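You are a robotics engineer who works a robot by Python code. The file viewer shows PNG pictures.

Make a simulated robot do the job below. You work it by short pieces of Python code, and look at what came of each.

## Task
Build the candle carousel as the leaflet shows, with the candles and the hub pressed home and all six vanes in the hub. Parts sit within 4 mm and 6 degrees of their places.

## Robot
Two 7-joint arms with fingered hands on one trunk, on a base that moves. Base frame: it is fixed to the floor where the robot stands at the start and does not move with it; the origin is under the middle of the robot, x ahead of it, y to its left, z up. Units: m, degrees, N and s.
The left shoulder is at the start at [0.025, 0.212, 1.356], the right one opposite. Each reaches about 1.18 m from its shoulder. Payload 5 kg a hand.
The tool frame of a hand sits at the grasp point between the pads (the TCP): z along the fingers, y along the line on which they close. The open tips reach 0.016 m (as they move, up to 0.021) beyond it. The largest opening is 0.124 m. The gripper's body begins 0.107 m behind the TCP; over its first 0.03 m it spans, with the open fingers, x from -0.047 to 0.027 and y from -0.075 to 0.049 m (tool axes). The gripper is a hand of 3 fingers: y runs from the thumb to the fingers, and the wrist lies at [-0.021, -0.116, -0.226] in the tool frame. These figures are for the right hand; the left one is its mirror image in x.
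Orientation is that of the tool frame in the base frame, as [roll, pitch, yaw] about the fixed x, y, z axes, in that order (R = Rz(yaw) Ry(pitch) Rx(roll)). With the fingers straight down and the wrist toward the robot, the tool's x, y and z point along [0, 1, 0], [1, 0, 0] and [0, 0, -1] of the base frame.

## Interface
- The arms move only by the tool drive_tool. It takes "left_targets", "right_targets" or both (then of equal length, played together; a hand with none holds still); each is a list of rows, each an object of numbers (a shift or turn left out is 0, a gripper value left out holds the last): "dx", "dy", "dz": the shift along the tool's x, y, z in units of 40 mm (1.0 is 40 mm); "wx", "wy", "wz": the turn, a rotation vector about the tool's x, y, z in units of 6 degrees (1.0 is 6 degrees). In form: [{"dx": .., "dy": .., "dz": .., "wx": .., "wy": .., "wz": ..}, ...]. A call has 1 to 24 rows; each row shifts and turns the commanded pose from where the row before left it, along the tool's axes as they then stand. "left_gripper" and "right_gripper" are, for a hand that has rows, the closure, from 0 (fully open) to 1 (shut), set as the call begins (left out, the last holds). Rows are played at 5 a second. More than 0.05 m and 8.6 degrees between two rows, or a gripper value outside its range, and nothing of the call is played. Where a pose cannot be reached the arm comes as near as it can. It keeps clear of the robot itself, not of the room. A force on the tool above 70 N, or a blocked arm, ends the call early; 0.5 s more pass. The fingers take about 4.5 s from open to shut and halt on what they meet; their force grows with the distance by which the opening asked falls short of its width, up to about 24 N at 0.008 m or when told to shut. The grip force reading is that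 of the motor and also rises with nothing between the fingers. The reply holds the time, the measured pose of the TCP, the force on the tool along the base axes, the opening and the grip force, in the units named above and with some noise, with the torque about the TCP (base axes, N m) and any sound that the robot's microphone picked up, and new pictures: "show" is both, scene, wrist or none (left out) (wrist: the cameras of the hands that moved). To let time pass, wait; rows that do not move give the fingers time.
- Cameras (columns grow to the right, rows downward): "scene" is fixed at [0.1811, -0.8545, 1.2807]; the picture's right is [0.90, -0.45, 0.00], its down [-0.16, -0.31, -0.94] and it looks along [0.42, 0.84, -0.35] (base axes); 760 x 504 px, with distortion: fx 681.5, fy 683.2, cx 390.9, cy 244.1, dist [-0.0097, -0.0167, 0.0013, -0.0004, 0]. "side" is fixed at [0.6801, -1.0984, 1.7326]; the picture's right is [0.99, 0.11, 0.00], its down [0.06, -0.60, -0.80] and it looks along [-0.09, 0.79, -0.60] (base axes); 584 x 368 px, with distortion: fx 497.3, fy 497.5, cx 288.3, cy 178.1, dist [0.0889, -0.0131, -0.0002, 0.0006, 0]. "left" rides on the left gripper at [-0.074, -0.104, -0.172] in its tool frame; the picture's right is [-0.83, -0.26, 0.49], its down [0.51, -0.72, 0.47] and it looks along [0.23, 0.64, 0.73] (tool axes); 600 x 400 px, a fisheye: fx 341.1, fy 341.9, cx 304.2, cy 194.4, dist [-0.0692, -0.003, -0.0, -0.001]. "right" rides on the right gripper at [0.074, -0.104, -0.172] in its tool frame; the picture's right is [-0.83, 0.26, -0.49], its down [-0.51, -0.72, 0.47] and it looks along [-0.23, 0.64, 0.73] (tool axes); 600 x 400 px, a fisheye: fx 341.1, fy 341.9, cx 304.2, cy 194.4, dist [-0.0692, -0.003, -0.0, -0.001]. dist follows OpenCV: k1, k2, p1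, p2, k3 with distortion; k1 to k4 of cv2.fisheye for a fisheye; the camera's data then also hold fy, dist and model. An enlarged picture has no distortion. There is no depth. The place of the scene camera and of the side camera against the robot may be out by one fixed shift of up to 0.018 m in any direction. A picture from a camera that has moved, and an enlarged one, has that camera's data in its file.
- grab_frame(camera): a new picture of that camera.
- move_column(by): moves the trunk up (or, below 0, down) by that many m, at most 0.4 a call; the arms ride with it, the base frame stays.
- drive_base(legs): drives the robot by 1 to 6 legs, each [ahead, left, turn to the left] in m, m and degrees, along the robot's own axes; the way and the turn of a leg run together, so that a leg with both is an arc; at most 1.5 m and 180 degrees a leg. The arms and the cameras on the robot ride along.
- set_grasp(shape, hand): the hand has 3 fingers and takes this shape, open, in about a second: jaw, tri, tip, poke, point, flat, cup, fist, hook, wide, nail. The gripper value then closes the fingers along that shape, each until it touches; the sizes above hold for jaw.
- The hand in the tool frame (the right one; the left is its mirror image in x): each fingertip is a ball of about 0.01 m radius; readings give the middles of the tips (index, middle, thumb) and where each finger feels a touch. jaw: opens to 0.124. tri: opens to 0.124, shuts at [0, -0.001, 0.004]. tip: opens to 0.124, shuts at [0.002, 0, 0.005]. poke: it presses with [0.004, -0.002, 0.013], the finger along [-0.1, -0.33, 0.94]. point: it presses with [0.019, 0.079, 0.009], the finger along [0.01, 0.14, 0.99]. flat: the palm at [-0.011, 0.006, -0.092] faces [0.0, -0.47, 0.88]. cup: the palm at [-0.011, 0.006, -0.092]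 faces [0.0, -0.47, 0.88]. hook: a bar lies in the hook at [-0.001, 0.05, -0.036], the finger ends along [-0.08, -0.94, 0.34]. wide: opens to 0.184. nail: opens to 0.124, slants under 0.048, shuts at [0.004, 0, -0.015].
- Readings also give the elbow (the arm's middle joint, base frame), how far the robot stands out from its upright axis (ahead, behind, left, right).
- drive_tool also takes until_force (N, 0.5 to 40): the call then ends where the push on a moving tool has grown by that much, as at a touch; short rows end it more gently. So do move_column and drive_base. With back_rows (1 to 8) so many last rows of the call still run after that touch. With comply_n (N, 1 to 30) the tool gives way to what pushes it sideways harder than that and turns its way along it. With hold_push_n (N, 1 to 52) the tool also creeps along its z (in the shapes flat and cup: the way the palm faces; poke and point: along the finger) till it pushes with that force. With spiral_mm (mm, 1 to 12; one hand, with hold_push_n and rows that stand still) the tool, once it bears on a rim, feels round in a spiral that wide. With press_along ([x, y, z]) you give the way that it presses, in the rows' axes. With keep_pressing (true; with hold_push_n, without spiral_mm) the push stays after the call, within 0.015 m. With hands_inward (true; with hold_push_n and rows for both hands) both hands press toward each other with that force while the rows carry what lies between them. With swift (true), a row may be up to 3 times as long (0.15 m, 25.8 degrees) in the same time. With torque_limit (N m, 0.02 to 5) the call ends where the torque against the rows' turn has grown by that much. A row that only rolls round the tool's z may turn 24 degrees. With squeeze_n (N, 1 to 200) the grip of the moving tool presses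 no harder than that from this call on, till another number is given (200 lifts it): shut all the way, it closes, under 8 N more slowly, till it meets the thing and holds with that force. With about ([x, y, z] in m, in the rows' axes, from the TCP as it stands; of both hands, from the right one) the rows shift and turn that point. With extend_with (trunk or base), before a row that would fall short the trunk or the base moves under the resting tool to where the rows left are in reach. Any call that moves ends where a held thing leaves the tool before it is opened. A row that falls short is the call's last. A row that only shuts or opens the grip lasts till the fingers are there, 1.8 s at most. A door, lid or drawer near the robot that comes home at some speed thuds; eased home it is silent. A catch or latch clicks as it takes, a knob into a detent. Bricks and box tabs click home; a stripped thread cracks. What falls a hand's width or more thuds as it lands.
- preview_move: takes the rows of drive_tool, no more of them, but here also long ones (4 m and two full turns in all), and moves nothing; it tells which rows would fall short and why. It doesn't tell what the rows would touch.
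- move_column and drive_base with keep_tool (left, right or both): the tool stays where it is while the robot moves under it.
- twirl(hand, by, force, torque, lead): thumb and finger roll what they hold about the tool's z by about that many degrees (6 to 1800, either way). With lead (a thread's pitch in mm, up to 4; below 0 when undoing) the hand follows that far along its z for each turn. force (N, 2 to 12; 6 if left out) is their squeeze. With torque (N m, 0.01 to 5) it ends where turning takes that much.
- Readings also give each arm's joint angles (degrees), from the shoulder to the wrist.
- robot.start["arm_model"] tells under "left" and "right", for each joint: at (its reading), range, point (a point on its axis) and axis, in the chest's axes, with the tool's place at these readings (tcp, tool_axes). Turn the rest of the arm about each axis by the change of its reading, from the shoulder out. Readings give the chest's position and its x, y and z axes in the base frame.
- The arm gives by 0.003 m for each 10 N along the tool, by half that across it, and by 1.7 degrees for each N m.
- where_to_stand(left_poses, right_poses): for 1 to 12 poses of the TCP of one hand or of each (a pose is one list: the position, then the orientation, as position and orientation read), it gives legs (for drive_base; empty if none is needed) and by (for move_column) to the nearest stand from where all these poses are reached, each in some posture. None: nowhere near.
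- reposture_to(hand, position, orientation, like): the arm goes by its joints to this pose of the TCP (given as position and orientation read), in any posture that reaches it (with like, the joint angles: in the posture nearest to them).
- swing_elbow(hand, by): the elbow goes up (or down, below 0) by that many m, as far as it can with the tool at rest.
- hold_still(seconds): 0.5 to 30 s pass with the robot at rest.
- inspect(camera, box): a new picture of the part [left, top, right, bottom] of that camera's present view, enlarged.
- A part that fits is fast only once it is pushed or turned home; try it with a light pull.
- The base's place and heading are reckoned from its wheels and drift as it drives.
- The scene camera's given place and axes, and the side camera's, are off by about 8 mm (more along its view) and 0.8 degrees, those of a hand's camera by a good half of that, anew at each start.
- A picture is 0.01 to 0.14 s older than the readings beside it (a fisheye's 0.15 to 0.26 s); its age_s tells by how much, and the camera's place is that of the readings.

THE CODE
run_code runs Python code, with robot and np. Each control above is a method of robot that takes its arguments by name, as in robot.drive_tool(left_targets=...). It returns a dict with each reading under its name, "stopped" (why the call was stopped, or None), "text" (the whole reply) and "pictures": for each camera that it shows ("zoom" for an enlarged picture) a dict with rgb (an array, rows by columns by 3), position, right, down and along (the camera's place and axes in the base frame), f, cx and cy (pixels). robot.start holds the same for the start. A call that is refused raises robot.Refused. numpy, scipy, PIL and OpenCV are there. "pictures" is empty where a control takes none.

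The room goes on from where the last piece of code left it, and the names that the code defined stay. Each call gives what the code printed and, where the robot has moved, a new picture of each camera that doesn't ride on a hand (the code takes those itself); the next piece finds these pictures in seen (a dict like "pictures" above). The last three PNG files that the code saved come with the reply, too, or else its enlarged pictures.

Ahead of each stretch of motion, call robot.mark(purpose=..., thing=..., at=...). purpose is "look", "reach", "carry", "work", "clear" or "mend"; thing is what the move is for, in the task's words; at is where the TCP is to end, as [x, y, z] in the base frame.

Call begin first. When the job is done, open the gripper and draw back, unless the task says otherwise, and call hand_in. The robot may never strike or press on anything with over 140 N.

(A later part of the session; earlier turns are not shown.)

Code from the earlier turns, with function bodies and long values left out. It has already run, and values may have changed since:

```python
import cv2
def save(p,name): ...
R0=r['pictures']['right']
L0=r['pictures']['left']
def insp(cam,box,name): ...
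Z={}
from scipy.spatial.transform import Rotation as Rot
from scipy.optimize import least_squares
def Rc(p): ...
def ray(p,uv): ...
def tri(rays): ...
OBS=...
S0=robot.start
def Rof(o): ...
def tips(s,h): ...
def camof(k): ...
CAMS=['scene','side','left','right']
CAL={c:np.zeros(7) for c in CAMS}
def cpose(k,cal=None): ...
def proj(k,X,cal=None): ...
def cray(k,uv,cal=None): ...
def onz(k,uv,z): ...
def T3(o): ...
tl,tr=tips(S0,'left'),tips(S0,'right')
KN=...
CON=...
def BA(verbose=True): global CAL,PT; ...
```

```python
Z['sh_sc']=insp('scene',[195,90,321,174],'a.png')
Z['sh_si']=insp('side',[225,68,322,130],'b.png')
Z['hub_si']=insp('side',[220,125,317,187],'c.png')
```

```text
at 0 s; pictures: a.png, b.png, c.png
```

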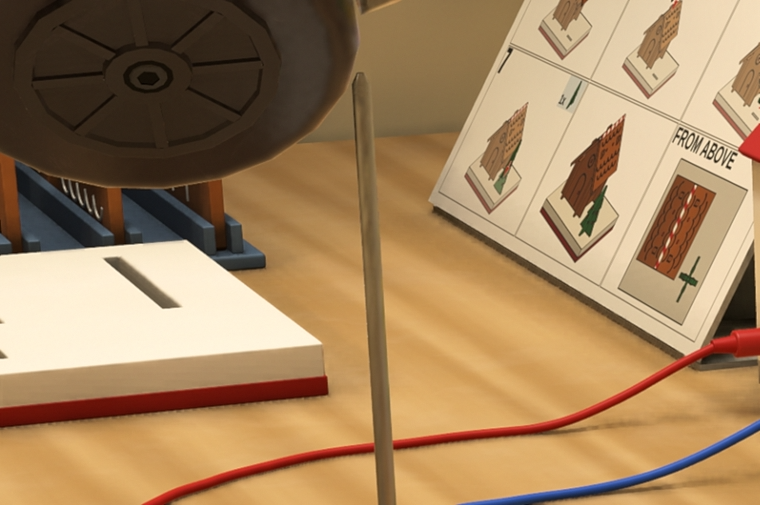

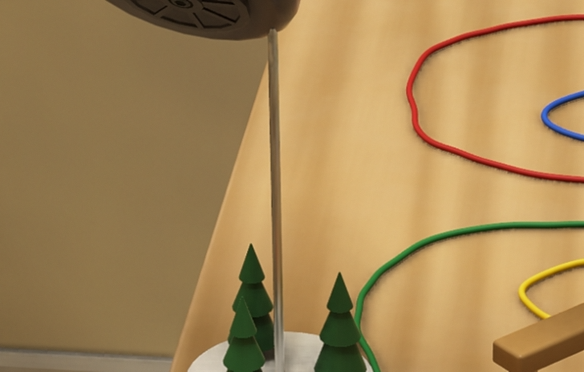

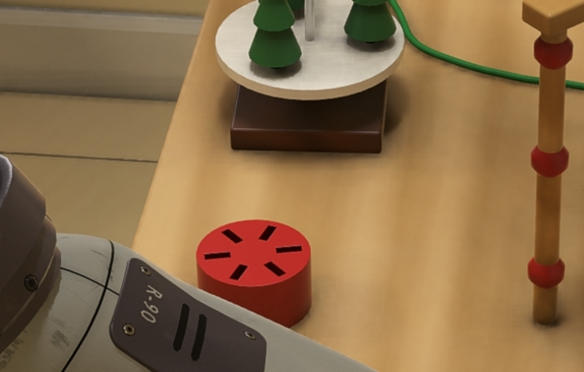

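```python
print('shaft top',T3([('sh_sc',(360,72.5)),('sh_si',(272.5,29))]))
print('trees mean',(PT['tree1']+PT['tree2']+PT['tree3'])/3)
hs=[(372.5,111.5),(482,126.5),(491,173),(387,204.5),(275,188),(269.5,141.5)]
hi=[(267.5,233),(289,249.5),(275,269),(239,272),(217,256),(232,236.5)]
H=[T3([('hub_sc',a),('hub_si',b)]) for a,b in zip(hs,hi)]
hc=np.mean([h[0] for h in H],0);print('hub',hc,[h[1] for h in H])
Hs=np.array([onz('hub_sc',a,hc[2]) for a in hs]); c=Hs.mean(0)
print(c,[ (round(np.degrees(np.arctan2(*(h-c)[1::-1])),1),round(np.linalg.norm(h-c),4)) for h in Hs])
print('hub dia',np.linalg.norm(onz('hub_sc',(183,170),hc[2])-onz('hub_sc',(577,148),hc[2])))
for cs in ([(355,97),(387,95),(390,127),(358,129)],[(369,188),(401,186),(406,221),(372,223)],[(438,134),(514,112),(526,121),(450,142)]):
    q=[onz('hub_sc',a,hc[2]) for a in cs]; print('slot',[round(np.linalg.norm(q[i]-q[(i+1)%4])*1000,2) for i in range(4)])
def zat(k,uv,xy):
    o,d=cray(k,uv); t=((np.array(xy[:2])-o[:2])@d[:2])/(d[:2]@d[:2]); return o+t*d
e=onz('hub_sc',(385,233),hc[2]);print('hub bottom',zat('hub_sc',(391,427),e))
print('hex bottom',zat('base_sc',(369,476),PT['hexS']))
print('leg bottom',zat('fr_sc',(284,487),PT['ballS1']),zat('fr_sc',(489,420),PT['ballE1']))
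B={n:onz('base_sc',uv,0.8998) for n,uv in dict(cupN=(380,69),sockE=(602.5,130),cupSE=(627,250),sockS=(372,306),cupW=(122.5,238),sockNW=(155,121)).items()}
bc=np.mean(list(B.values()),0);print('base c',bc)
for n,h in B.items(): print(n,h,round(np.degrees(np.arctan2(*(h-bc)[1::-1])),2),round(np.linalg.norm(h-bc),4))
print('bearing',zat('base_sc',(376.5,160.5),bc))
def wid(k,px,X):
    o,R,f=cpose(k); return px*((X-o)@R[:,2])/f*1000
print('bearing outer, chamfer, hole',[wid('base_sc',p,bc) for p in (65,34,18)])
print('sock',[wid('base_sc',p,B['sockS']) for p in (102,68,50)])
print('cup',[wid('base_sc',p,B['cupSE']) for p in (83,66,55)])
print('leg',wid('fr_sc',25,PT['ballS1']),'shaft',wid('sh_sc',17.5,np.array([.484,.244,1.03])),'candle',wid('can_sc',48,PT['wick3']),'frhole',wid('fr_sc',14,PT['frhole']),'frdisc',wid('fr_sc',87,PT['frhole']))
for n in 'SEN':
    h=PT['ball%s1'%n]-PT['frhole'];print(n,np.degrees(np.arctan2(h[1],h[0])),np.linalg.norm(h[:2]))
rc=(PT['tree1']+PT['tree2']+PT['tree3'])/3
print('disc top',zat('rot_sc',(362,264),rc),'dia',wid('rot_sc',345,np.array([.484,.244,.91])))
print('stand',T3([('rot_sc',(285,434)),('hub_si',(232,130))]),T3([('rot_sc',(543,391)),('hub_si',(383,133))]))
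print('arm end S',T3([('fr_sc',(295,103)),('fr_si',(181,136))]),T3([('fr_sc',(255,98)),('fr_si',(167,124))]),T3([('fr_sc',(295,127)),('fr_si',(181,150))]))
# vane
print('vane stem',T3([('v_sc',(116,245)),('tray_si',(52,204))]),T3([('v_sc',(293,209)),('tray_si',(102,211))]))
```

```text
shaft top (array([0.484 , 0.2422, 1.1073]), [0.4, 0.4])
trees mean [0.4841 0.2446 0.9722]
hub [0.4789 0.0698 0.8909] [[0.0, 0.0], [0.1, 0.1], [0.0, 0.0], [0.1, 0.1], [0.0, 0.0], [0.0, 0.0]]
[0.4789 0.0698 0.8909] [(np.float64(75.0), np.float64(0.0175)), (np.float64(15.6), np.float64(0.0176)), (np.float64(-45.0), np.float64(0.0175)), (np.float64(-105.0), np.float64(0.0177)), (np.float64(-164.8), np.float64(0.0175)), (np.float64(135.1), np.float64(0.0175))]
hub dia 0.05555484047189299
slot [np.float64(4.61), np.float64(12.45), np.float64(4.56), np.float64(12.44)]
slot [np.float64(4.47), np.float64(12.83), np.float64(4.69), np.float64(12.77)]
slot [np.float64(13.06), np.float64(4.03), np.float64(12.81), np.float64(3.66)]
hub bottom [0.4704 0.0433 0.8614]
hex bottom [ 0.5214 -0.2234  0.8675]
leg bottom [0.6216 0.0704 0.8618] [0.7463 0.1036 0.862 ]
base c [ 0.5705 -0.1317  0.8998]
cupN [ 0.6075 -0.0629  0.8998] 61.75 0.0782
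sockE [ 0.6451 -0.1295  0.8998] 1.72 0.0746
cupSE [ 0.611  -0.1981  0.8998] -58.57 0.0778
sockS [ 0.5352 -0.1973  0.8998] -118.26 0.0744
cupW [ 0.4929 -0.1341  0.8998] -178.27 0.0776
sockNW [ 0.5311 -0.0685  0.8998] 121.9 0.0744
bearing [ 0.5704 -0.1317  0.906 ]
bearing outer, chamfer, hole [np.float64(18.065264971215015), np.float64(9.449523215712468), np.float64(5.0026887612595425)]
sock [np.float64(26.125840502847325), np.float64(17.41722700189822), np.float64(12.806784560219278)]
cup [np.float64(22.053896366665654), np.float64(17.53683325542088), np.float64(14.614027712850731)]
leg 11.143348587749323 shaft 4.80176534400868 candle 14.554748154878911 frhole 6.30957019385397 frdisc 39.20947191894967
S -135.05819284784684 0.0746288508670969
E -15.190022258366628 0.07488382709520033
N 104.993519555914 0.07487491570107979
disc top [0.4839 0.2446 0.9067] dia 101.354904406486
stand (array([0.4472, 0.2014, 0.874 ]), [0.3, 0.3]) (array([0.5261, 0.2097, 0.8719]), [0.1, 0.1])
arm end S (array([0.6179, 0.0517, 1.0429]), [0.4, 0.4]) (array([0.6074, 0.068 , 1.0422]), [0.1, 0.1]) (array([0.6181, 0.0518, 1.0325]), [0.2, 0.2])
vane stem (array([ 0.4477, -0.4004,  0.9065]), [0.0, 0.0]) (array([ 0.4786, -0.4012,  0.9043]), [0.4, 0.4])
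at 0 s; pictures: none, as the robot has not moved
```

```python
from scipy.spatial.transform import Slerp
def Rdown(psi):
    a=np.radians(psi); y=np.array([np.cos(a),np.sin(a),0]); z=np.array([0,0,-1.]); return np.stack([np.cross(y,z),y,z],1)
def eul(R): return Rot.from_matrix(R).as_euler('xyz',degrees=True)
ST=dict(S0)
CMD={h:(np.array(S0[h+'_position'],float),Rof(S0[h+'_orientation'])) for h in('left','right')}
def pose(h,s=None):
    s=s or ST; return np.array(s[h+'_position'],float),Rof(s[h+'_orientation'])
def smooth_path(pts,rad):
    pts=[np.array(p,float) for p in pts]; out=[pts[0]]
    for i in range(1,len(pts)-1):
        a,b,c=pts[i-1],pts[i],pts[i+1]; la,lc=np.linalg.norm(b-a),np.linalg.norm(c-b)
        rr=rad[i-1] if hasattr(rad,'__len__') else rad
        ra=min(rr,la*(1 if i==1 else .5)); rc=min(rr,lc*(1 if i==len(pts)-2 else .5))
        p0=b+(a-b)/la*ra; p2=b+(c-b)/lc*rc
        for t in np.linspace(0,1,16): out.append((1-t)**2*p0+2*t*(1-t)*b+t*t*p2)
    out.append(pts[-1]); out=np.array(out)
    s=np.r_[0,np.cumsum(np.linalg.norm(np.diff(out,axis=0),axis=1)+1e-9)]
    return out,s
def plan(h,pts,R=None,rad=.03,step=.035,n=None,rot=(0,1),start=None,astep=7.):
    p0,R0=start or CMD[h]; R=R0 if R is None else R
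    out,s=smooth_path([p0]+list(pts),rad); L=s[-1]
    sl=Slerp([0,1],Rot.from_matrix([R0,R]))
    def mk(n):
        k=np.arange(n)+.5; v=np.minimum(1,np.minimum(k,n-k)/3.); u=np.cumsum(v)/v.sum()
        P=np.stack([np.interp(u*L,s,out[:,i]) for i in range(3)],1)
        w=np.clip((u-rot[0])/(rot[1]-rot[0]),0,1); return list(zip(P,sl(w).as_matrix())),np.diff(np.r_[0,u]).max()*L,np.diff(np.r_[0,w]).max()
    ang=np.degrees(Rot.from_matrix(R0.T@R).magnitude())
    if n is None:
        n=2
        while True:
            ps,ds,dw=mk(n)
            if ds<=step and dw*ang<=astep: break
            n+=1
    return mk(n)[0]
def torows(start,ps):
    p,R=start; rows=[]
    for q,Q in ps:
        d=R.T@(q-p)/.04; w=np.degrees(Rot.from_matrix(R.T@Q).as_rotvec())/6
        rows.append(dict(zip(['dx','dy','dz','wx','wy','wz'],[round(float(v),5) for v in np.r_[d,w]]))); p,R=q,Q
    return rows
def upd(r):
    for k,v in r.items():
        if k!='pictures': ST[k]=v
    global LAST; LAST=r
STD=set(S0.keys())
def rep(h,r):
    p,R=pose(h); 
    print(f"t={r['time']} stop={r['stopped']} pos={p} err={(p-CMD[h][0])*1000} ori={r[h+'_orientation']} F={r[h+'_force']} M={r[h+'_moment']} gap={r[h+'_finger_gap']} gf={r[h+'_grip_force']}\n   tips={r[h+'_fingertips']} q={r[h+'_joint angles']}",{k:v for k,v in r.items() if k not in STD})
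def play(h,ps,grip=None,still=0,quiet=False,**kw):
    ps=list(ps)
    ps=ps+[ps[-1] if ps else CMD[h]]*still
    while ps:
        m=len(ps) if len(ps)<=24 else (len(ps)+1)//2 if len(ps)<=48 else 24
        part,ps=ps[:m],ps[m:]
        a={h+'_targets':torows(CMD[h],part)}
        if grip is not None: a[h+'_gripper']=float(grip)
        r=robot.drive_tool(**a,**kw); upd(r); CMD[h]=part[-1]
        if not quiet or r['stopped']: rep(h,r)
        if r['stopped']:
            CMD[h]=(pose(h)[0],CMD[h][1]); break
    return r
def go(h,pts,R=None,grip=None,still=0,rad=.03,step=.035,n=None,rot=(0,1),**kw):
    return play(h,plan(h,pts,R,rad,step,n,rot),grip,still,**kw)
def prev(h,ps,start=None):
    r=robot.preview_move(**{h+'_targets':torows(start or CMD[h],ps)}); print(r['text']); return r
def A(*a): return np.array(a,float)
prev('left',[(A(.484,.242,1.15),Rdown(0)),(A(.484,.242,1.09),Rdown(0)),(A(.484,.242,1.15),Rdown(0)),(A(.57,-.132,1.15),Rdown(0)),(A(.57,-.132,1.10),Rdown(0)),(A(.57,-.132,1.16),Rdown(0)),(A(.663,.165,1.10),Rdown(15)),(A(.663,.165,1.04),Rdown(15)),(A(.663,.165,1.15),Rdown(15)),(A(.548,-.096,1.15),Rdown(32)),(A(.548,-.096,1.06),Rdown(32)),(A(.548,-.096,1.15),Rdown(32)),(A(.479,.07,1.1),Rdown(0)),(A(.479,.07,.88),Rdown(0))])
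r=robot.grab_frame(camera='left');print(r.keys(),r['text'],r['pictures']['left']['position'])
```

```text
left hand would fall short: row 1, 2, 3 (row 1: joint 4 at its end (1 is at the shoulder); short by 0.01 m and 0.0 degrees; another posture of the arm reaches the last pose; with extend_with the robot looks for a place from which the rows are in reach)
left fingertips at the last pose, as now bent (base frame): [[0.551, 0.061, 0.875], [0.551, 0.086, 0.875], [0.408, 0.07, 0.877]]
dict_keys(['stopped', 'text', 'taken', 'pictures']) taken [ 0.7537 -0.0252  1.3025]
at 0 s; pictures: scene, side
```

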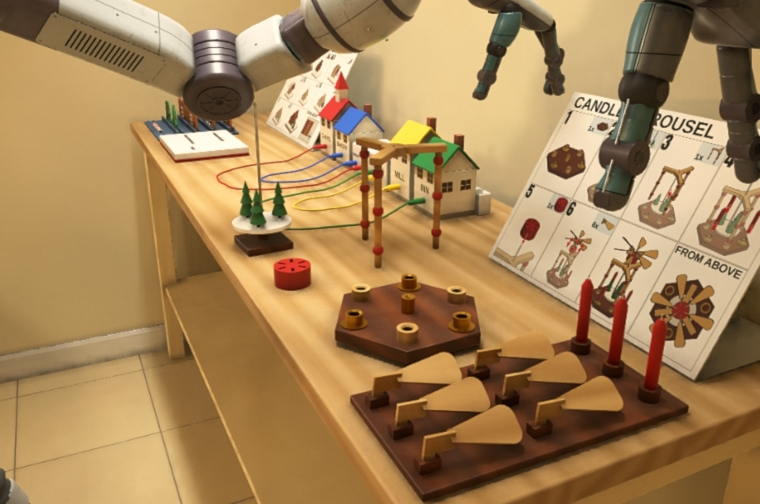

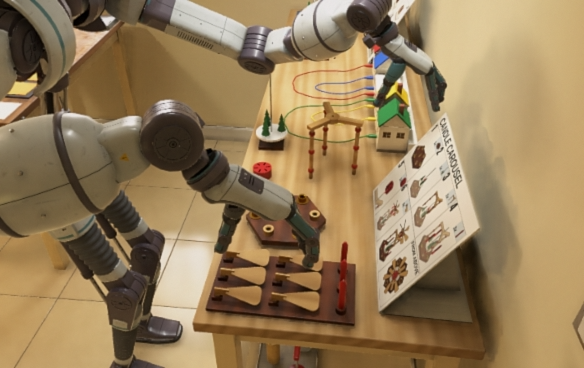

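```python
AM=S0['arm_model']
def fk(h,q,s=None):
    s=s or ST; m=AM[h]; R=np.eye(3); t=np.zeros(3); pts=[]
    for i in range(7):
        p=np.array(m['point'][i]); a=np.array(m['axis'][i]); a/=np.linalg.norm(a)
        pts.append(R@p+t)
        Q=Rot.from_rotvec(a*np.radians(q[i]-m['at'][i])).as_matrix()
        t=t+R@(p-Q@p); R=R@Q
    C=np.array(s['chest axes']).T; c=np.array(s['chest position'])
    return c+C@(R@np.array(m['tcp'])+t), C@R@np.array(m['tool_axes']).T, c+np.array(pts)@C.T
def ik(h,p,R,q0,w=2e-5):
    rg=np.array(AM[h]['range']); q0=np.clip(np.array(q0,float),rg[:,0]+.1,rg[:,1]-.1)
    def f(q):
        P,Q,_=fk(h,q); return np.r_[P-p,.3*Rot.from_matrix(R.T@Q).as_rotvec(),w*(q-q0)]
    s=least_squares(f,q0,bounds=(rg[:,0],rg[:,1])); return s.x,np.linalg.norm(s.fun[:6])
def segd(a,b,p):
    t=np.clip((p-a)@(b-a)/((b-a)@(b-a)),0,1); return np.linalg.norm(a+t*(b-a)-p)
print(fk('left',ST['left_joint angles']))
top=A(.484,.2425,1.107)
ps=plan('left',[A(.484,.243,1.17),A(.484,.243,1.135)],Rdown(-45),rad=.05)
q=ST['left_joint angles']
for p,R in ps:
    q,e=ik('left',p,R,q); J=fk('left',q)[2]; print(p,q.round(0),J[3],round(segd(J[3],J[5],top),3),round(e,4))
prev('left',ps+[(A(.484,.242,1.09),Rdown(-45)),(A(.484,.242,1.15),Rdown(-45)),(A(.57,-.132,1.15),Rdown(-45)),(A(.57,-.132,1.10),Rdown(-45))])
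for psi in(-20,-30):
  prev('left',[(A(.484,.242,1.15),Rdown(psi)),(A(.484,.242,1.09),Rdown(psi)),(A(.57,-.132,1.15),Rdown(psi)),(A(.57,-.132,1.10),Rdown(psi))])
```

```text
(array([0.8579, 0.0489, 1.13  ]), array([[-0.0004,  1.    , -0.0014],
       [ 1.    ,  0.0005,  0.0008],
       [ 0.0008, -0.0014, -1.    ]]), array([[0.0253, 0.1286, 1.3557],
       [0.0253, 0.2124, 1.3557],
       [0.1446, 0.25  , 1.2853],
       [0.4421, 0.3159, 1.1419],
       [0.5571, 0.2451, 1.197 ],
       [0.7425, 0.07  , 1.3557],
       [0.7754, 0.07  , 1.3118]]))
[0.8521 0.0507 1.1319] [ 72.  16. -39.  86.  26. -93.  35.] [0.4398 0.3205 1.1396] 0.077 0.0
[0.8372 0.0585 1.1335] [ 70.  17. -39.  89.  27. -94.  34.] [0.4329 0.3336 1.1336] 0.081 0.0
[0.8122 0.0715 1.136 ] [ 69.  20. -37.  94.  30. -95.  33.] [0.4209 0.3547 1.1247] 0.09 0.0
[0.7823 0.0872 1.1391] [ 67.  23. -36.  99.  33. -96.  31.] [0.4058 0.3792 1.1158] 0.102 0.0
[0.7524 0.1028 1.1422] [ 65.  26. -34. 104.  36. -97.  29.] [0.3898 0.4028 1.1086] 0.116 0.0
[0.7225 0.1184 1.1453] [ 62.  29. -33. 109.  40. -98.  27.] [0.3729 0.4257 1.1031] 0.132 0.0
[0.6926 0.134  1.1484] [ 60.  32. -30. 113.  44. -98.  25.] [0.355  0.4481 1.0989] 0.148 0.0
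[0.6627 0.1496 1.1515] [ 58.  35. -28. 118.  48. -98.  23.] [0.336  0.4699 1.0962] 0.167 0.0
[0.6328 0.1653 1.1546] [ 56.  37. -25. 121.  52. -98.  21.] [0.3157 0.4913 1.0948] 0.186 0.0
[0.6029 0.1809 1.1577] [ 53.  40. -22. 125.  56. -98.  19.] [0.294  0.5123 1.0948] 0.207 0.0
[0.573  0.1965 1.1608] [ 50.  43. -19. 128.  61. -97.  17.] [0.2706 0.5326 1.0961] 0.228 0.0
[0.5431 0.2121 1.1639] [ 47.  46. -15. 131.  66. -97.  14.] [0.2455 0.5522 1.0984] 0.251 0.0
[0.5132 0.2278 1.1657] [ 43.  49. -10. 134.  70. -96.  11.] [0.2177 0.5705 1.101 ] 0.272 0.0
[0.4904 0.2397 1.1558] [ 38.  51.  -6. 136.  73. -94.   8.] [0.1875 0.583  1.0979] 0.282 0.0
[0.4844 0.2428 1.1406] [ 35.  52.  -5. 136.  73. -93.   5.] [0.171  0.5857 1.0918] 0.276 0.0
[0.484 0.243 1.135] [ 34.  52.  -4. 136.  73. -92.   4.] [0.167  0.5856 1.0895] 0.272 0.0
every row is in reach
left fingertips at the last pose, as now bent (base frame): [[0.615, -0.189, 1.095], [0.633, -0.171, 1.094], [0.52, -0.082, 1.097]]
every row is in reach
left fingertips at the last pose, as now bent (base frame): [[0.635, -0.165, 1.095], [0.643, -0.142, 1.094], [0.503, -0.108, 1.097]]
every row is in reach
left fingertips at the last pose, as now bent (base frame): [[0.628, -0.176, 1.095], [0.641, -0.154, 1.094], [0.509, -0.097, 1.097]]
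at 0 s; pictures: scene, side
```

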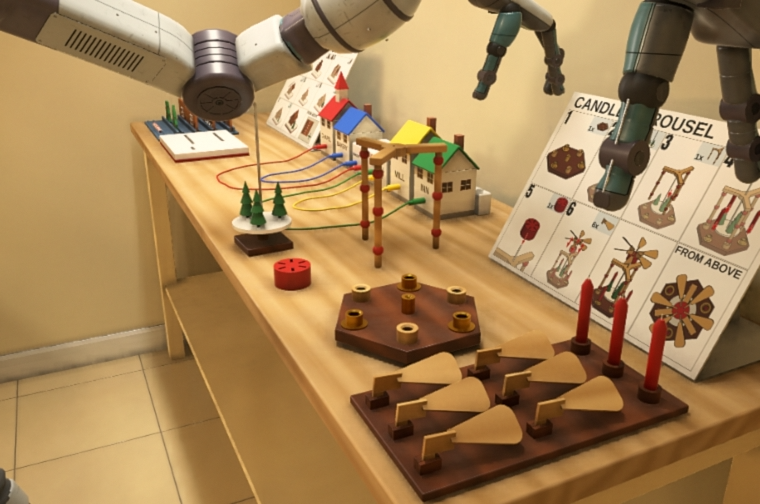

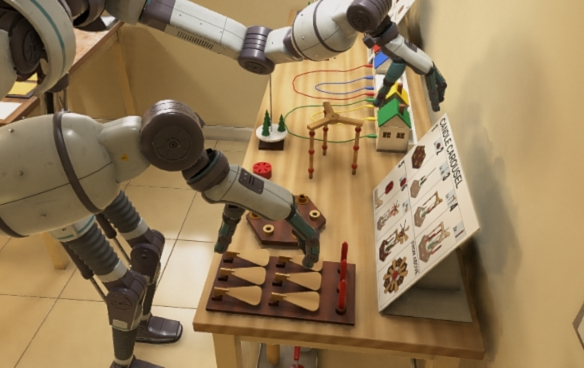

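```python
robot.mark(purpose='reach',thing='shaft with the tree plate',at=[.484,.2425,1.093])
r=robot.set_grasp(shape='tip',hand='left');upd(r);rep('left',r)
r=go('left',[A(.74,.18,1.18),A(.484,.242,1.17),A(.484,.242,1.13)],Rdown(-30),grip=.72,rad=[.12,.05],still=1)
print(r['text'])
def fproj(cam,X,p):
    c=CAL[cam]; R=Rc(p); o=np.array(p['position'])+R@c[:3]; R=R@Rot.from_rotvec(c[3:6]).as_matrix(); q=(np.asarray(X)-o)@R
    if cam in('left','right'):
        rr=np.hypot(q[0],q[1]); th=np.arctan2(rr,q[2]); td=th*(1-.0692*th**2-.003*th**4-.001*th**8)
        return np.array([304.2+341.1*td*q[0]/rr,194.4+341.9*td*q[1]/rr])
    K,D=({'scene':([[681.5,0,390.9],[0,683.2,244.1],[0,0,1]],[-0.0097,-0.0167,0.0013,-0.0004,0]),'side':([[497.3,0,288.3],[0,497.5,178.1],[0,0,1]],[0.0889,-0.0131,-0.0002,0.0006,0])})[cam]
    return cv2.projectPoints(q[None],np.zeros(3),np.zeros(3),np.array(K,float),np.array(D))[0].ravel()
SZ={'scene':(760,504),'side':(584,368),'left':(600,400),'right':(600,400)}
def look(key,X,name=None,w=None):
    cam=camof(key); W,H=SZ[cam]
    p=robot.grab_frame(camera=cam)['pictures'][cam] if cam in('left','right') else S0['pictures'][cam]
    uv=fproj(cam,X,p); w=w or {'scene':126,'side':97}.get(cam,100); hh=w if cam in('left','right') else w*H/W
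    hh=min(hh,H)
    l=np.clip(uv[0]-w/2,0,W-w); t=np.clip(uv[1]-hh/2,0,H-hh)
    z=robot.inspect(camera=cam,box=[int(l),int(t),int(l+w),int(t+hh)])['pictures']['zoom']; z['st']=dict(ST); Z[key]=z
    if name: save(z,name)
    print(key,'full px',uv.round(0),'pred',proj(key,X).round(1))
def full(cam,name):
    p=robot.grab_frame(camera=cam)['pictures'][cam]; save(p,name); return p
full('left','a.png'); look('t1_l',top,'b.png',140); look('t1_sc',top+A(0,0,.02),'c.png')
```

```text
t=0.9 stop=None pos=[0.857  0.0481 1.1315] err=[-0.1  0.   0.1] ori=[-180.0, 0.1, 89.9] F=[-0.7, 0.2, 0.0] M=[0.05, 0.0, -0.01] gap=0.1191 gf=0.1
   tips=[[0.0009, 0.0672, 0.0043], [0.0128, -0.0034, -0.0514], [-0.0001, -0.0715, 0.0022]] q=[72.0, 15.2, -39.4, 84.3, 25.5, -93.0, 35.7] {}
t=4.7 stop=None pos=[0.483  0.2425 1.1318] err=[-1.   0.5  1.8] ori=[-179.9, -0.2, 60.0] F=[-0.1, 0.1, -0.1] M=[0.02, -0.02, 0.0] gap=0.034 gf=0.1
   tips=[[-0.0008, 0.0269, 0.0053], [0.0127, -0.0041, -0.0556], [0.0003, -0.0282, 0.0037]] q=[34.5, 56.1, -8.9, 140.0, 64.5, -90.0, 21.6] {"left joints allow a turn about the tool's z of": [210.0, -20.0]}
time: 4.7
left_position: [0.483, 0.2425, 1.1318]
left_orientation: [-179.9, -0.2, 60.0]
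left_force: [-0.1, 0.1, -0.1]
left_moment: [0.02, -0.02, 0.0]
left_finger_gap: 0.034
left_grip_force: 0.1
left_shape: tip
left_fingertips: [[-0.0008, 0.0269, 0.0053], [0.0127, -0.0041, -0.0556], [0.0003, -0.0282, 0.0037]]
left_joint angles: [34.5, 56.1, -8.9, 140.0, 64.5, -90.0, 21.6]
left_elbow: [0.1592, 0.6086, 1.1195]
right_position: [0.5816, -0.5267, 1.1588]
right_orientation: [-180.0, 0.0, 90.0]
right_force: [0.4, 0.2, 0.0]
right_moment: [0.0, -0.02, 0.07]
right_finger_gap: 0.1236
right_grip_force: 0.2
right_shape: jaw
right_fingertips: [[0.0089, 0.0716, 0.0041], [-0.0161, 0.0711, 0.005], [-0.0001, -0.0718, 0.0013]]
right_joint angles: [4.6, 83.3, 16.6, 115.2, 72.4, -66.5, 25.4]
right_elbow: [0.0522, -0.6889, 1.3054]
left joints allow a turn about the tool's z of: [210.0, -20.0]
trunk travel left (down, up): [-0.539, 0.025]
robot x, y, heading: [-0.0015, -0.0002, -0.1]
stands out: [0.678, 0.26, 0.702, 0.769]
chest position: [0.0057, 0.0007, 1.3603]
chest axes: [[0.9757, 0.0, -0.219], [0.0, 1.0, 0.0001], [0.219, -0.0001, 0.9757]]
t1_l full px [319. 272.] pred [296.7 274.2]
t1_sc full px [254.  90.] pred [380.4 256.5]
at 5 s; pictures: scene, side, a.png, b.png, c.png
```

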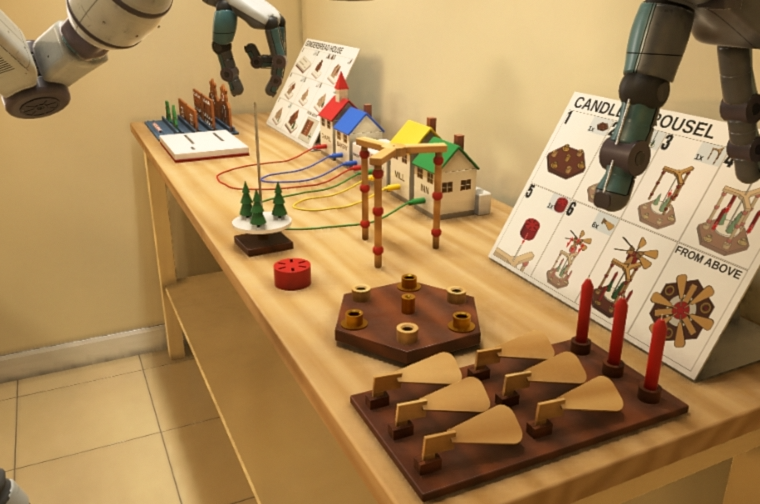

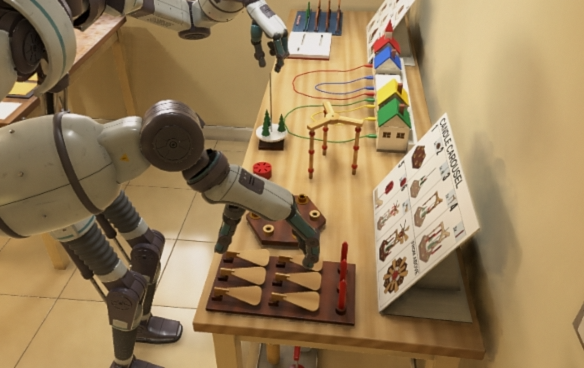

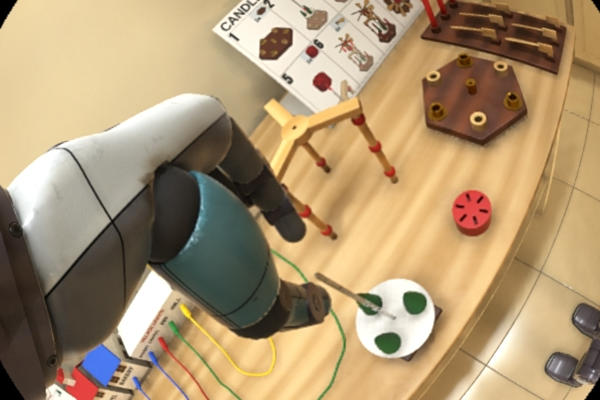

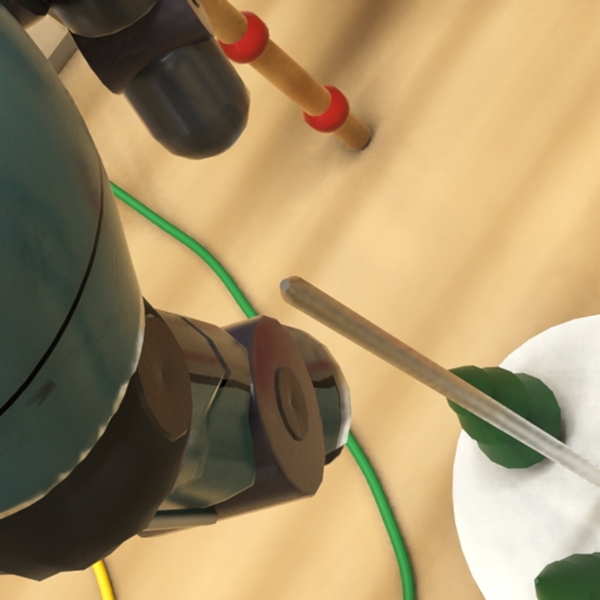

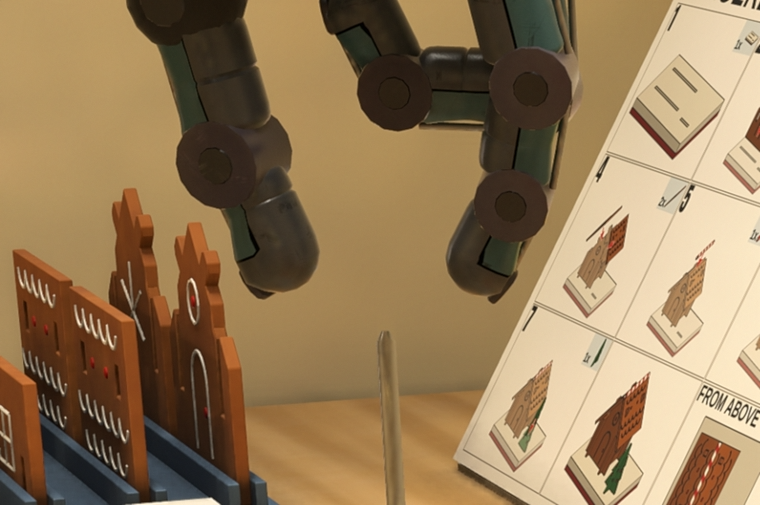

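```python
look('base_l1',bc,'a.png',115); look('fr_l1',A(.66,.12,.96),'b.png',160); look('rot_l1',A(.484,.244,1.04),'c.png',170)
TC={}
for h,p in(('left',L0),('right',R0)):
    P,R=pose(h,S0); TC[h]=(R.T@(p['position']-P),R.T@Rc(p))
def campose(h):
    p=robot.grab_frame(camera=h)['pictures'][h]; R=Rc(p)@TC[h][1].T; return p['position']-R@TC[h][0],R
p,R=campose('left');print(p,eul(R),TC)
```

```text
base_l1 full px [472.  84.] pred [234.4 355.7]
fr_l1 full px [335. 163.] pred [290.2 314.1]
rot_l1 full px [354. 295.] pred [271.3 250.4]
[0.4843 0.2437 1.1326] [-179.925    -0.2059   59.9829] {'left': (array([-0.0738, -0.1033, -0.171 ]), array([[-0.8302,  0.506 ,  0.2339],
       [-0.2609, -0.7235,  0.6391],
       [ 0.4927,  0.4695,  0.7327]])), 'right': (array([ 0.0732, -0.1031, -0.1712]), array([[-0.8302, -0.5073, -0.2311],
       [ 0.2617, -0.7208,  0.6419],
       [-0.4921,  0.4724,  0.7312]]))}
at 5 s; pictures: a.png, b.png, c.png
```

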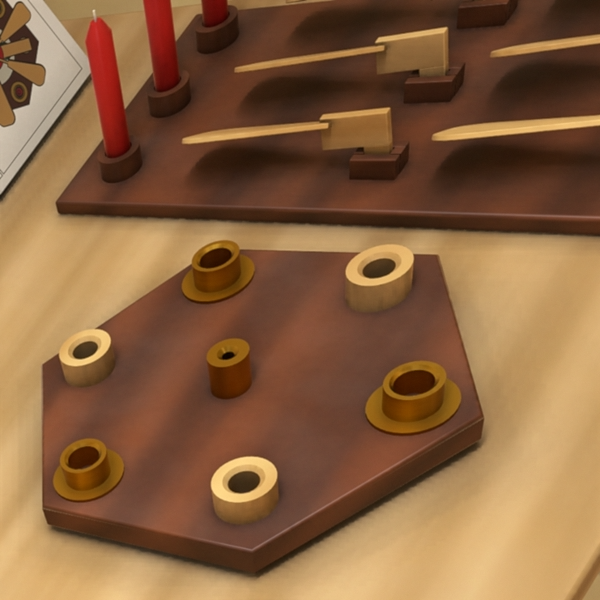

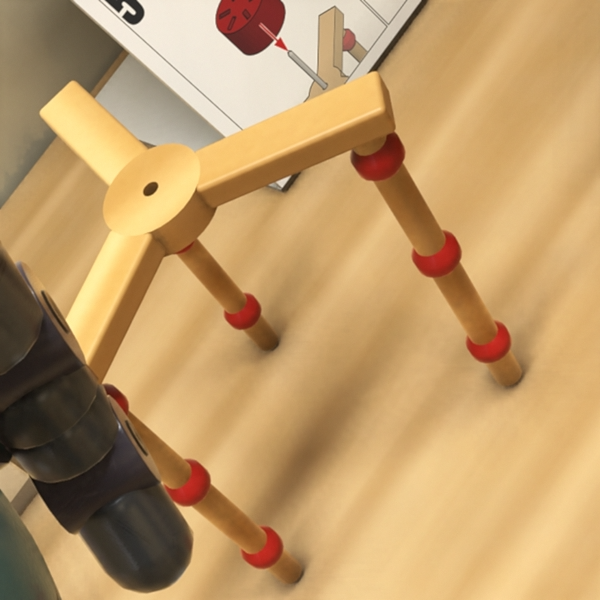

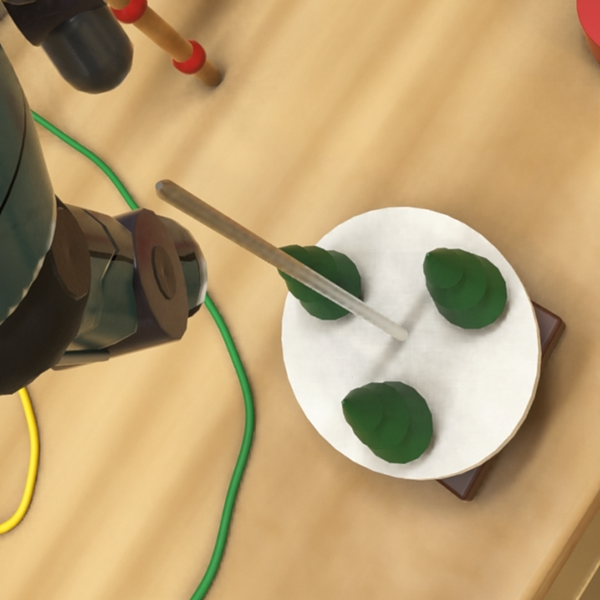

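```python
print(Z['t1_l']['position'],Z['base_l1']['position'])
P,R=pose('left');print(R.T@(Z['base_l1']['position']-P))
look('hub_l1',hc,'a.png',80); look('t1_si',top+A(0,0,.01),'b.png')
OBS['cupN'].append(('base_l1',(83.5,455)));OBS['sockE'].append(('base_l1',(85.5,347.5)));OBS['cupSE'].append(('base_l1',(216,256)));OBS['sockS'].append(('base_l1',(379.5,265.5)))
OBS['cupW']=[('base_sc',(122.5,238)),('base_l1',(414.5,380))]
OBS['sockNW']=[('base_sc',(155,121)),('base_l1',(244.5,479))]
OBS['bear']=[('base_sc',(376.5,160.5)),('base_l1',(227.5,352))]
OBS['wick1'].append(('base_l1',(94,10)))
OBS['frhole'].append(('fr_l1',(151,189)))
for n,uv in dict(ballS1=(489,341.5),ballS2=(436.5,253.5),ballE1=(242.5,311),ballN1=(262.5,547),ballN2=(186.5,482.5)).items(): OBS[n].append(('fr_l1',uv))
OBS['top']=[('sh_sc',(360,72.5)),('sh_si',(272.5,29)),('t1_sc',(386,331)),('t1_l',(284.5,286))]
for n in ('cupN','cupSE','cupW','sockNW'): CON.append(lambda P,n=n:(P['sockE'][2]-P[n][2])/.0003)
tl1=tips(ST,'left')
KN+=[('t1_sc',(281,255),tl1[2],.001),('t1_sc',(480,263),tl1[0],.0007),('t1_l',(196,105),tl1[0],.0007)]
BA()
print(tl1)
```

```text
[0.3579 0.2308 1.3034] [0.3579 0.2308 1.3034]
[-0.0721 -0.1028 -0.1717]
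hub_l1 full px [473. 208.] pred [273.5 297. ]
t1_si full px [270.  70.] pred [295.8 185.7]
 res cupN base_si [ 0.1053  0.7587 -0.0301]
 res sockE base_l0 [-0.4107 -0.0563  0.6918]
 res tree2 rot_si [0.3002 1.1306 0.1525]
 res frhole fr_l1 [-0.0206 -0.6466 -0.1283]
 res ballS2 fr_si [-0.0747 -0.9994 -0.0491]
 res wick2 tray_si [ 0.1833  0.9968 -0.1805]
 res traySE tray_si [-0.9232 -0.0045  0.1234]
 res top sh_si [ 0.0378 -0.708  -0.1479]
 kn lf_sc (561, 371) [-0.9196 -0.4303  0.1157]
 kn lf_sc (617, 377) [-0.1269  0.7311  0.1966]
 kn rf_sc (135, 352) [ 0.9725  0.1372 -0.3061]
 kn rf_sc (704, 255) [ 1.2879  0.6273 -0.6085]
 kn rf_si (75, 246) [ 0.5423 -1.4355  0.2741]
 kn rf_si (479, 318) [-0.1756 -1.41    0.2478]
 kn lf_si (444, 263) [-0.7602  0.1161  0.2396]
 kn rf_r0 (303, 408) [-0.1288  1.1481  0.0337]
 kn rt_r0 (246, 368) [ 0.278  -1.7551  1.052 ]
 kn lf_l0 (440, 328) [-0.2393 -0.4966 -0.0343]
 kn t1_sc (281, 255) [-1.2689 -0.4884 -0.3968]
 kn t1_l (196, 105) [2.1681 0.3714 0.0333]
scene [ 4.4492 -6.6572 12.3561] [-0.2316 -0.1767 -0.3846] 0.0005267342614217504
side [ 1.989  -4.3126 -2.4074] [ 0.2543 -0.0038  0.116 ] -0.00018580437241168512
left [-1.047   1.5779 -0.4788] [ 0.0273  0.1596 -0.0461] -0.0001726615997178466
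right [0.5802 3.0617 3.3089] [-0.5831 -0.1346 -0.0141] 0.0001925267955073539
cupN [ 0.6075 -0.061   0.8986]
sockE [ 0.6448 -0.1278  0.8986]
sockS [ 0.5344 -0.1957  0.8985]
hexS [ 0.5208 -0.222   0.883 ]
tree1 [0.4661 0.2735 0.9721]
tree2 [0.4702 0.2204 0.9716]
tree3 [0.5153 0.2468 0.9724]
frhole [0.6743 0.1247 1.0427]
ballS1 [0.6212 0.0718 0.8897]
ballS2 [0.6213 0.0718 0.955 ]
ballE1 [0.7467 0.1047 0.8897]
ballE2 [0.7467 0.1047 0.955 ]
ballN1 [0.655  0.1971 0.8897]
ballN2 [0.655  0.1971 0.955 ]
wick1 [ 0.7211 -0.2929  0.9708]
wick2 [ 0.7204 -0.349   0.9706]
wick3 [ 0.7192 -0.4048  0.9708]
traySE [ 0.7472 -0.4335  0.8709]
cupSE [ 0.6107 -0.1965  0.8984]
cupW [ 0.4922 -0.1317  0.8985]
sockNW [ 0.5309 -0.0657  0.8984]
bear [ 0.5703 -0.1296  0.9048]
top [0.484  0.2455 1.1075]
[[0.5059 0.2284 1.1265]
 [0.4858 0.2553 1.1875]
 [0.4587 0.2569 1.1282]]
at 5 s; pictures: a.png, b.png
```

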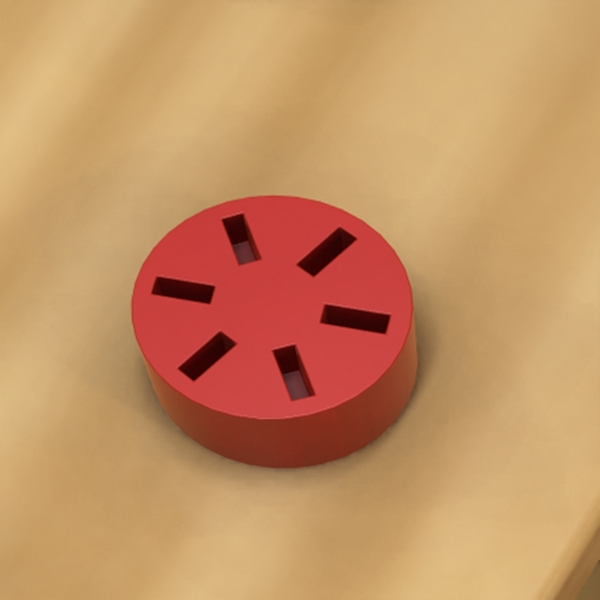

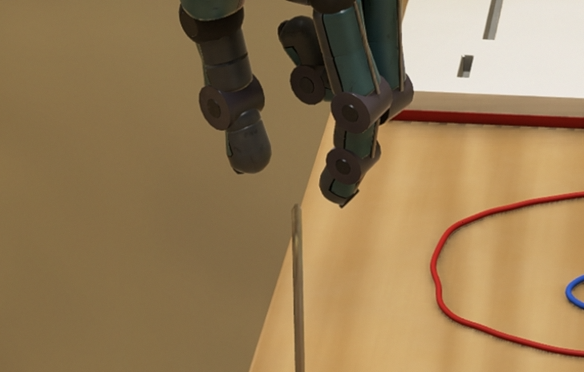

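```python
KN=KN[:-3]
P,R=campose('left'); tl1c=P+np.array(ST['left_fingertips'])@R.T
KN+=[('t1_sc',(281,255),tl1c[2],.001),('t1_sc',(480,263),tl1c[0],.0007),('t1_l',(196,105),tl1c[0],.0005),('t1_si',(248,151),tl1c[2],.001),('t1_si',(340,186),tl1c[0],.0007)]
OBS['top'].append(('t1_si',(296.5,205)))
hl=[(240.5,239),(326.5,251.5),(356,319),(293.5,372.5),(207,356),(183,290)]
for i,(a,b) in enumerate(zip(hs,hi)):
    X=T3([('hub_sc',a),('hub_si',b)])[0]; u=proj('hub_l1',X); c=min(hl,key=lambda c:np.linalg.norm(u-c))
    OBS['hs%d'%i]=[('hub_sc',a),('hub_si',b),('hub_l1',c)]
BA()
print(tl1,tl1c,T3([('t1_sc',(480,263)),('t1_l',(196,105)),('t1_si',(340,186))]),T3([('t1_sc',(281,255)),('t1_si',(248,151))]))
print(fk('left',ST['left_joint angles'])[0])
```

```text
res cupN base_si [ 0.0492  0.7724 -0.029 ]
 res sockE base_l0 [-0.4383 -0.0692  0.7481]
 res tree2 rot_si [0.3056 1.2175 0.1635]
 res frhole fr_l1 [-0.0328 -0.6049 -0.1204]
 res ballS2 fr_si [-0.1071 -0.9411 -0.0445]
 res wick2 tray_si [ 0.1695  0.9827 -0.1767]
 res traySE tray_si [-0.9709 -0.0802  0.1516]
 res top sh_si [ 0.0116 -0.5057 -0.1062]
 kn lf_sc (561, 371) [-0.9371 -0.3126  0.1465]
 kn lf_sc (617, 377) [-0.1332  0.8384  0.2223]
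 kn rf_sc (135, 352) [ 1.046   0.3151 -0.3167]
 kn rf_sc (704, 255) [ 1.4447  0.7059 -0.6821]
 kn rf_si (75, 246) [ 0.6304 -1.1377  0.2443]
 kn rf_si (479, 318) [-0.0245 -1.2103  0.2078]
 kn lf_si (103, 232) [-0.033   0.5913  0.0947]
 kn lf_si (444, 263) [-0.8585  0.278   0.2911]
 kn rf_r0 (303, 408) [-0.0709  1.1496  0.0262]
 kn rt_r0 (246, 368) [ 0.3227 -1.7345  1.0446]
 kn t1_sc (281, 255) [-0.6348 -0.9425 -0.3567]
 kn t1_sc (480, 263) [ 0.3606 -0.522  -0.0536]
 kn t1_l (196, 105) [ 0.5034  0.5415 -0.0391]
 kn t1_si (248, 151) [ 0.8803 -0.0655  0.0311]
 kn t1_si (340, 186) [-0.609  -1.3814 -0.3132]
scene [ 4.5795 -6.8833 12.7537] [-0.2177 -0.184  -0.3383] 0.0008530878086091465
side [ 1.8178 -4.0794 -2.1225] [0.2841 0.0045 0.1533] -0.0002616979339520797
left [-1.2227  1.3598 -0.9821] [ 0.0192  0.1473 -0.0336] -0.000323031577682337
right [0.6912 2.9845 3.3056] [-0.5964 -0.1721  0.0143] 0.000169280152473588
cupN [ 0.6074 -0.0609  0.8991]
sockE [ 0.6447 -0.1277  0.8991]
sockS [ 0.5343 -0.1956  0.899 ]
hexS [ 0.5207 -0.2219  0.8836]
tree1 [0.4664 0.2735 0.9727]
tree2 [0.4704 0.2203 0.9722]
tree3 [0.5155 0.2468 0.973 ]
frhole [0.6744 0.1247 1.0431]
ballS1 [0.6213 0.0718 0.8902]
ballS2 [0.6213 0.0718 0.9554]
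ballE1 [0.7467 0.1048 0.8902]
ballE2 [0.7467 0.1048 0.9554]
ballN1 [0.6551 0.1972 0.8902]
ballN2 [0.6551 0.1972 0.9554]
wick1 [ 0.7209 -0.2928  0.9712]
wick2 [ 0.7202 -0.3489  0.9709]
wick3 [ 0.719  -0.4047  0.9711]
traySE [ 0.7468 -0.4333  0.8712]
cupSE [ 0.6106 -0.1964  0.8989]
cupW [ 0.4922 -0.1316  0.899 ]
sockNW [ 0.5309 -0.0656  0.8989]
bear [ 0.5703 -0.1295  0.9053]
top [0.4842 0.2455 1.1079]
hs0 [0.483  0.0887 0.891 ]
hs1 [0.4954 0.0763 0.891 ]
hs2 [0.4909 0.0595 0.8909]
hs3 [0.4739 0.0549 0.8909]
hs4 [0.4614 0.0673 0.8909]
hs5 [0.4661 0.0843 0.8909]
[[0.5059 0.2284 1.1265]
 [0.4858 0.2553 1.1875]
 [0.4587 0.2569 1.1282]] [[0.5072 0.2295 1.1272]
 [0.4871 0.2565 1.1882]
 [0.4601 0.258  1.1289]] (array([0.5077, 0.2294, 1.1266]), [0.9, 0.8, 0.7]) (array([0.4599, 0.2566, 1.1287]), [0.8, 0.8])
[0.4838 0.2426 1.1319]
at 5 s; pictures: none, as the robot has not moved
```

```python
def off(h):
    return campose(h)[0]-CMD[h][0]
o=off('left')
r=go('left',[A(.4846,.2464,1.0945)-o],grip=.88,step=.015,still=1)
P,R=campose('left');print(P,eul(R)); print('shaft in tool',R.T@(PT['top']-P))
look('t2_l',A(.484,.2455,1.09),'a.png',120); look('t2_sc',A(.484,.2455,1.09),'b.png'); look('t2_si',A(.484,.2455,1.09),'c.png')
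for k in('t2_l','t2_sc','t2_si'):print(proj(k,PT['top']),proj(k,P+np.array(ST['left_fingertips'])@R.T).ravel())
```

```text
t=5.9 stop=None pos=[0.4833 0.2431 1.0929] err=[-0.9573 -1.6354  0.9597] ori=[-179.9, -0.1, 60.0] F=[0.7, 0.2, -0.2] M=[0.01, 0.03, 0.04] gap=0.0166 gf=0.0
   tips=[[-0.0032, 0.0163, 0.005], [0.0127, -0.0041, -0.0556], [0.0005, -0.0189, 0.0021]] q=[28.3, 55.6, -8.7, 139.5, 60.4, -86.2, 19.4] {"left joints allow a turn about the tool's z of": [220.0, -20.0]}
[0.4829 0.2438 1.0926] [-179.8633   -0.0852   60.0398]
shaft in tool [ 0.0022  0.0003 -0.0153]
t2_l full px [298. 264.] pred [303.5 285.6]
t2_sc full px [255. 113.] pred [382.5 254.5]
t2_si full px [270.  78.] pred [296.9 190. ]
[230.8446 240.089 ] [313.9748 176.1411 -41.6269 191.8524 349.288  407.2253]
[378.996  187.6056] [437.6092 267.9499 363.1557  29.0786 311.5725 252.3547]
[296.5314 156.2416] [316.7314 206.9944 300.7818  68.9155 264.4827 180.2343]
at 6 s; pictures: scene, side, a.png, b.png, c.png
```

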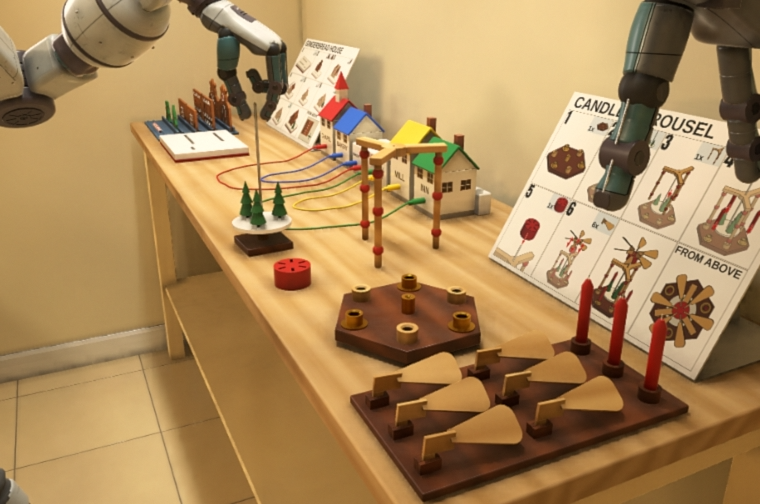

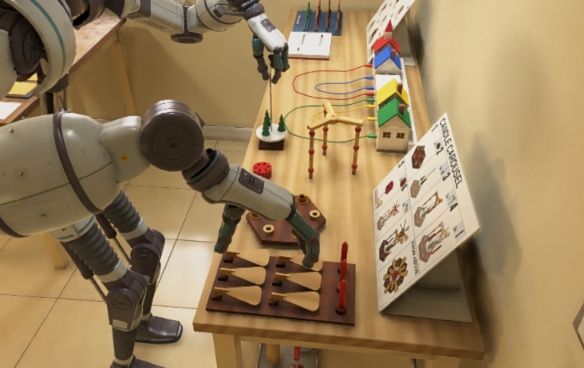

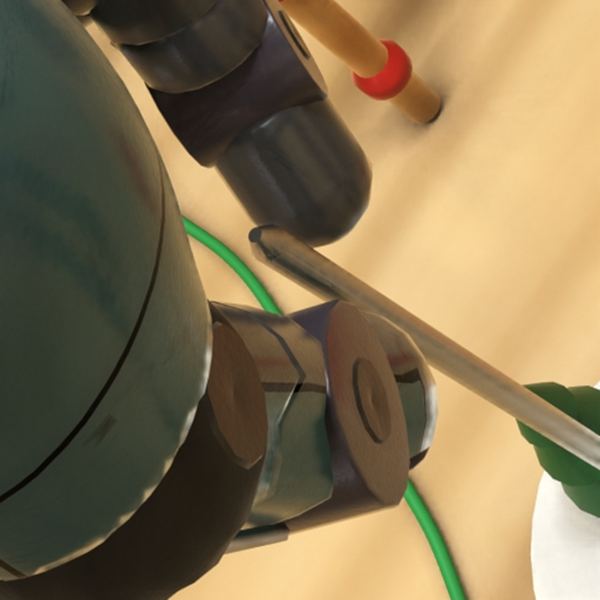

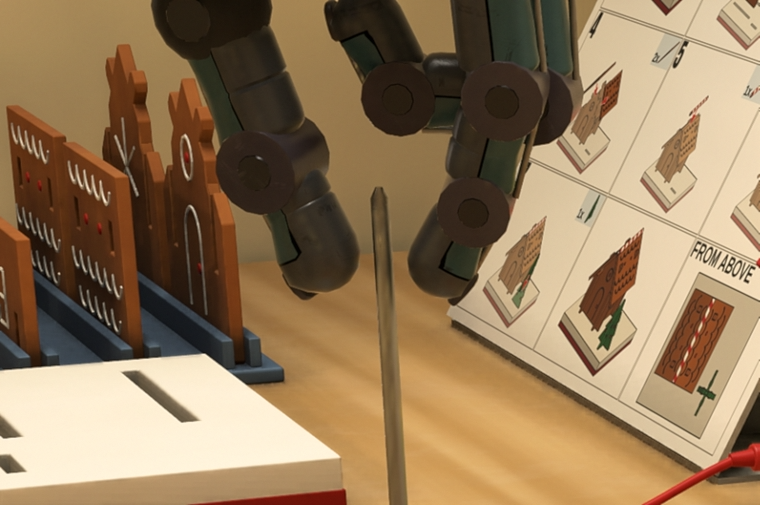

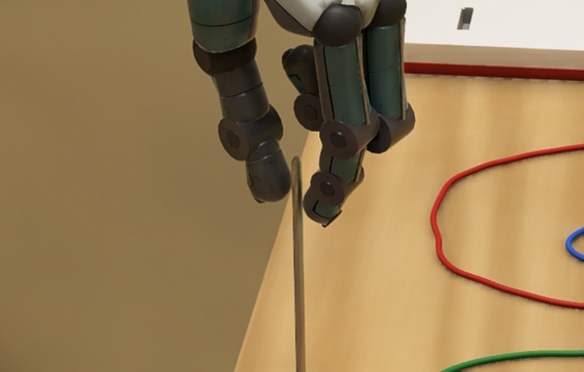

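```python
P,R=campose('left');print(P,eul(R),CMD['left'][0]); print('shaft in tool',R.T@(PT['top']-P))
look('t3_l',A(.484,.2455,1.09),'a.png',120); look('t3_sc',A(.484,.2455,1.09),'b.png'); look('fr_l3',A(.64,.1,.95),'c.png',160)
for k in('t3_l','t3_sc'):print(proj(k,PT['top']),proj(k,P+np.array(ST['left_fingertips'])@R.T).ravel())
for n in('frhole','ballS1','ballS2','ballE1','ballN1'): print(n,proj('fr_l3',PT[n]))
print(ST['chest position'],ST['chest axes'],fk('left',ST['left_joint angles'])[0])
```

```text
[0.4829 0.2438 1.0926] [-179.8633   -0.0852   60.0398] [0.4843 0.2447 1.0919]
shaft in tool [ 0.0022  0.0003 -0.0153]
t3_l full px [298. 264.] pred [303.5 285.6]
t3_sc full px [255. 113.] pred [382.5 254.5]
fr_l3 full px [343. 144.] pred [285.1 324.8]
[230.8446 240.089 ] [313.9748 176.1411 -41.6269 191.8524 349.288  407.2253]
[378.996  187.6056] [437.6092 267.9499 363.1557  29.0786 311.5725 252.3547]
frhole [ 57.3604 194.5298]
ballS1 [416.9987 368.0069]
ballS2 [359.7141 270.2258]
ballE1 [169.6455 343.7032]
ballN1 [183.247 580.827]
[0.0061, -0.0006, 1.361] [[0.9761, 0.0, -0.2171], [0.0, 1.0, 0.0], [0.2171, 0.0, 0.9761]] [0.4849 0.2424 1.0924]
at 6 s; pictures: a.png, b.png, c.png
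```

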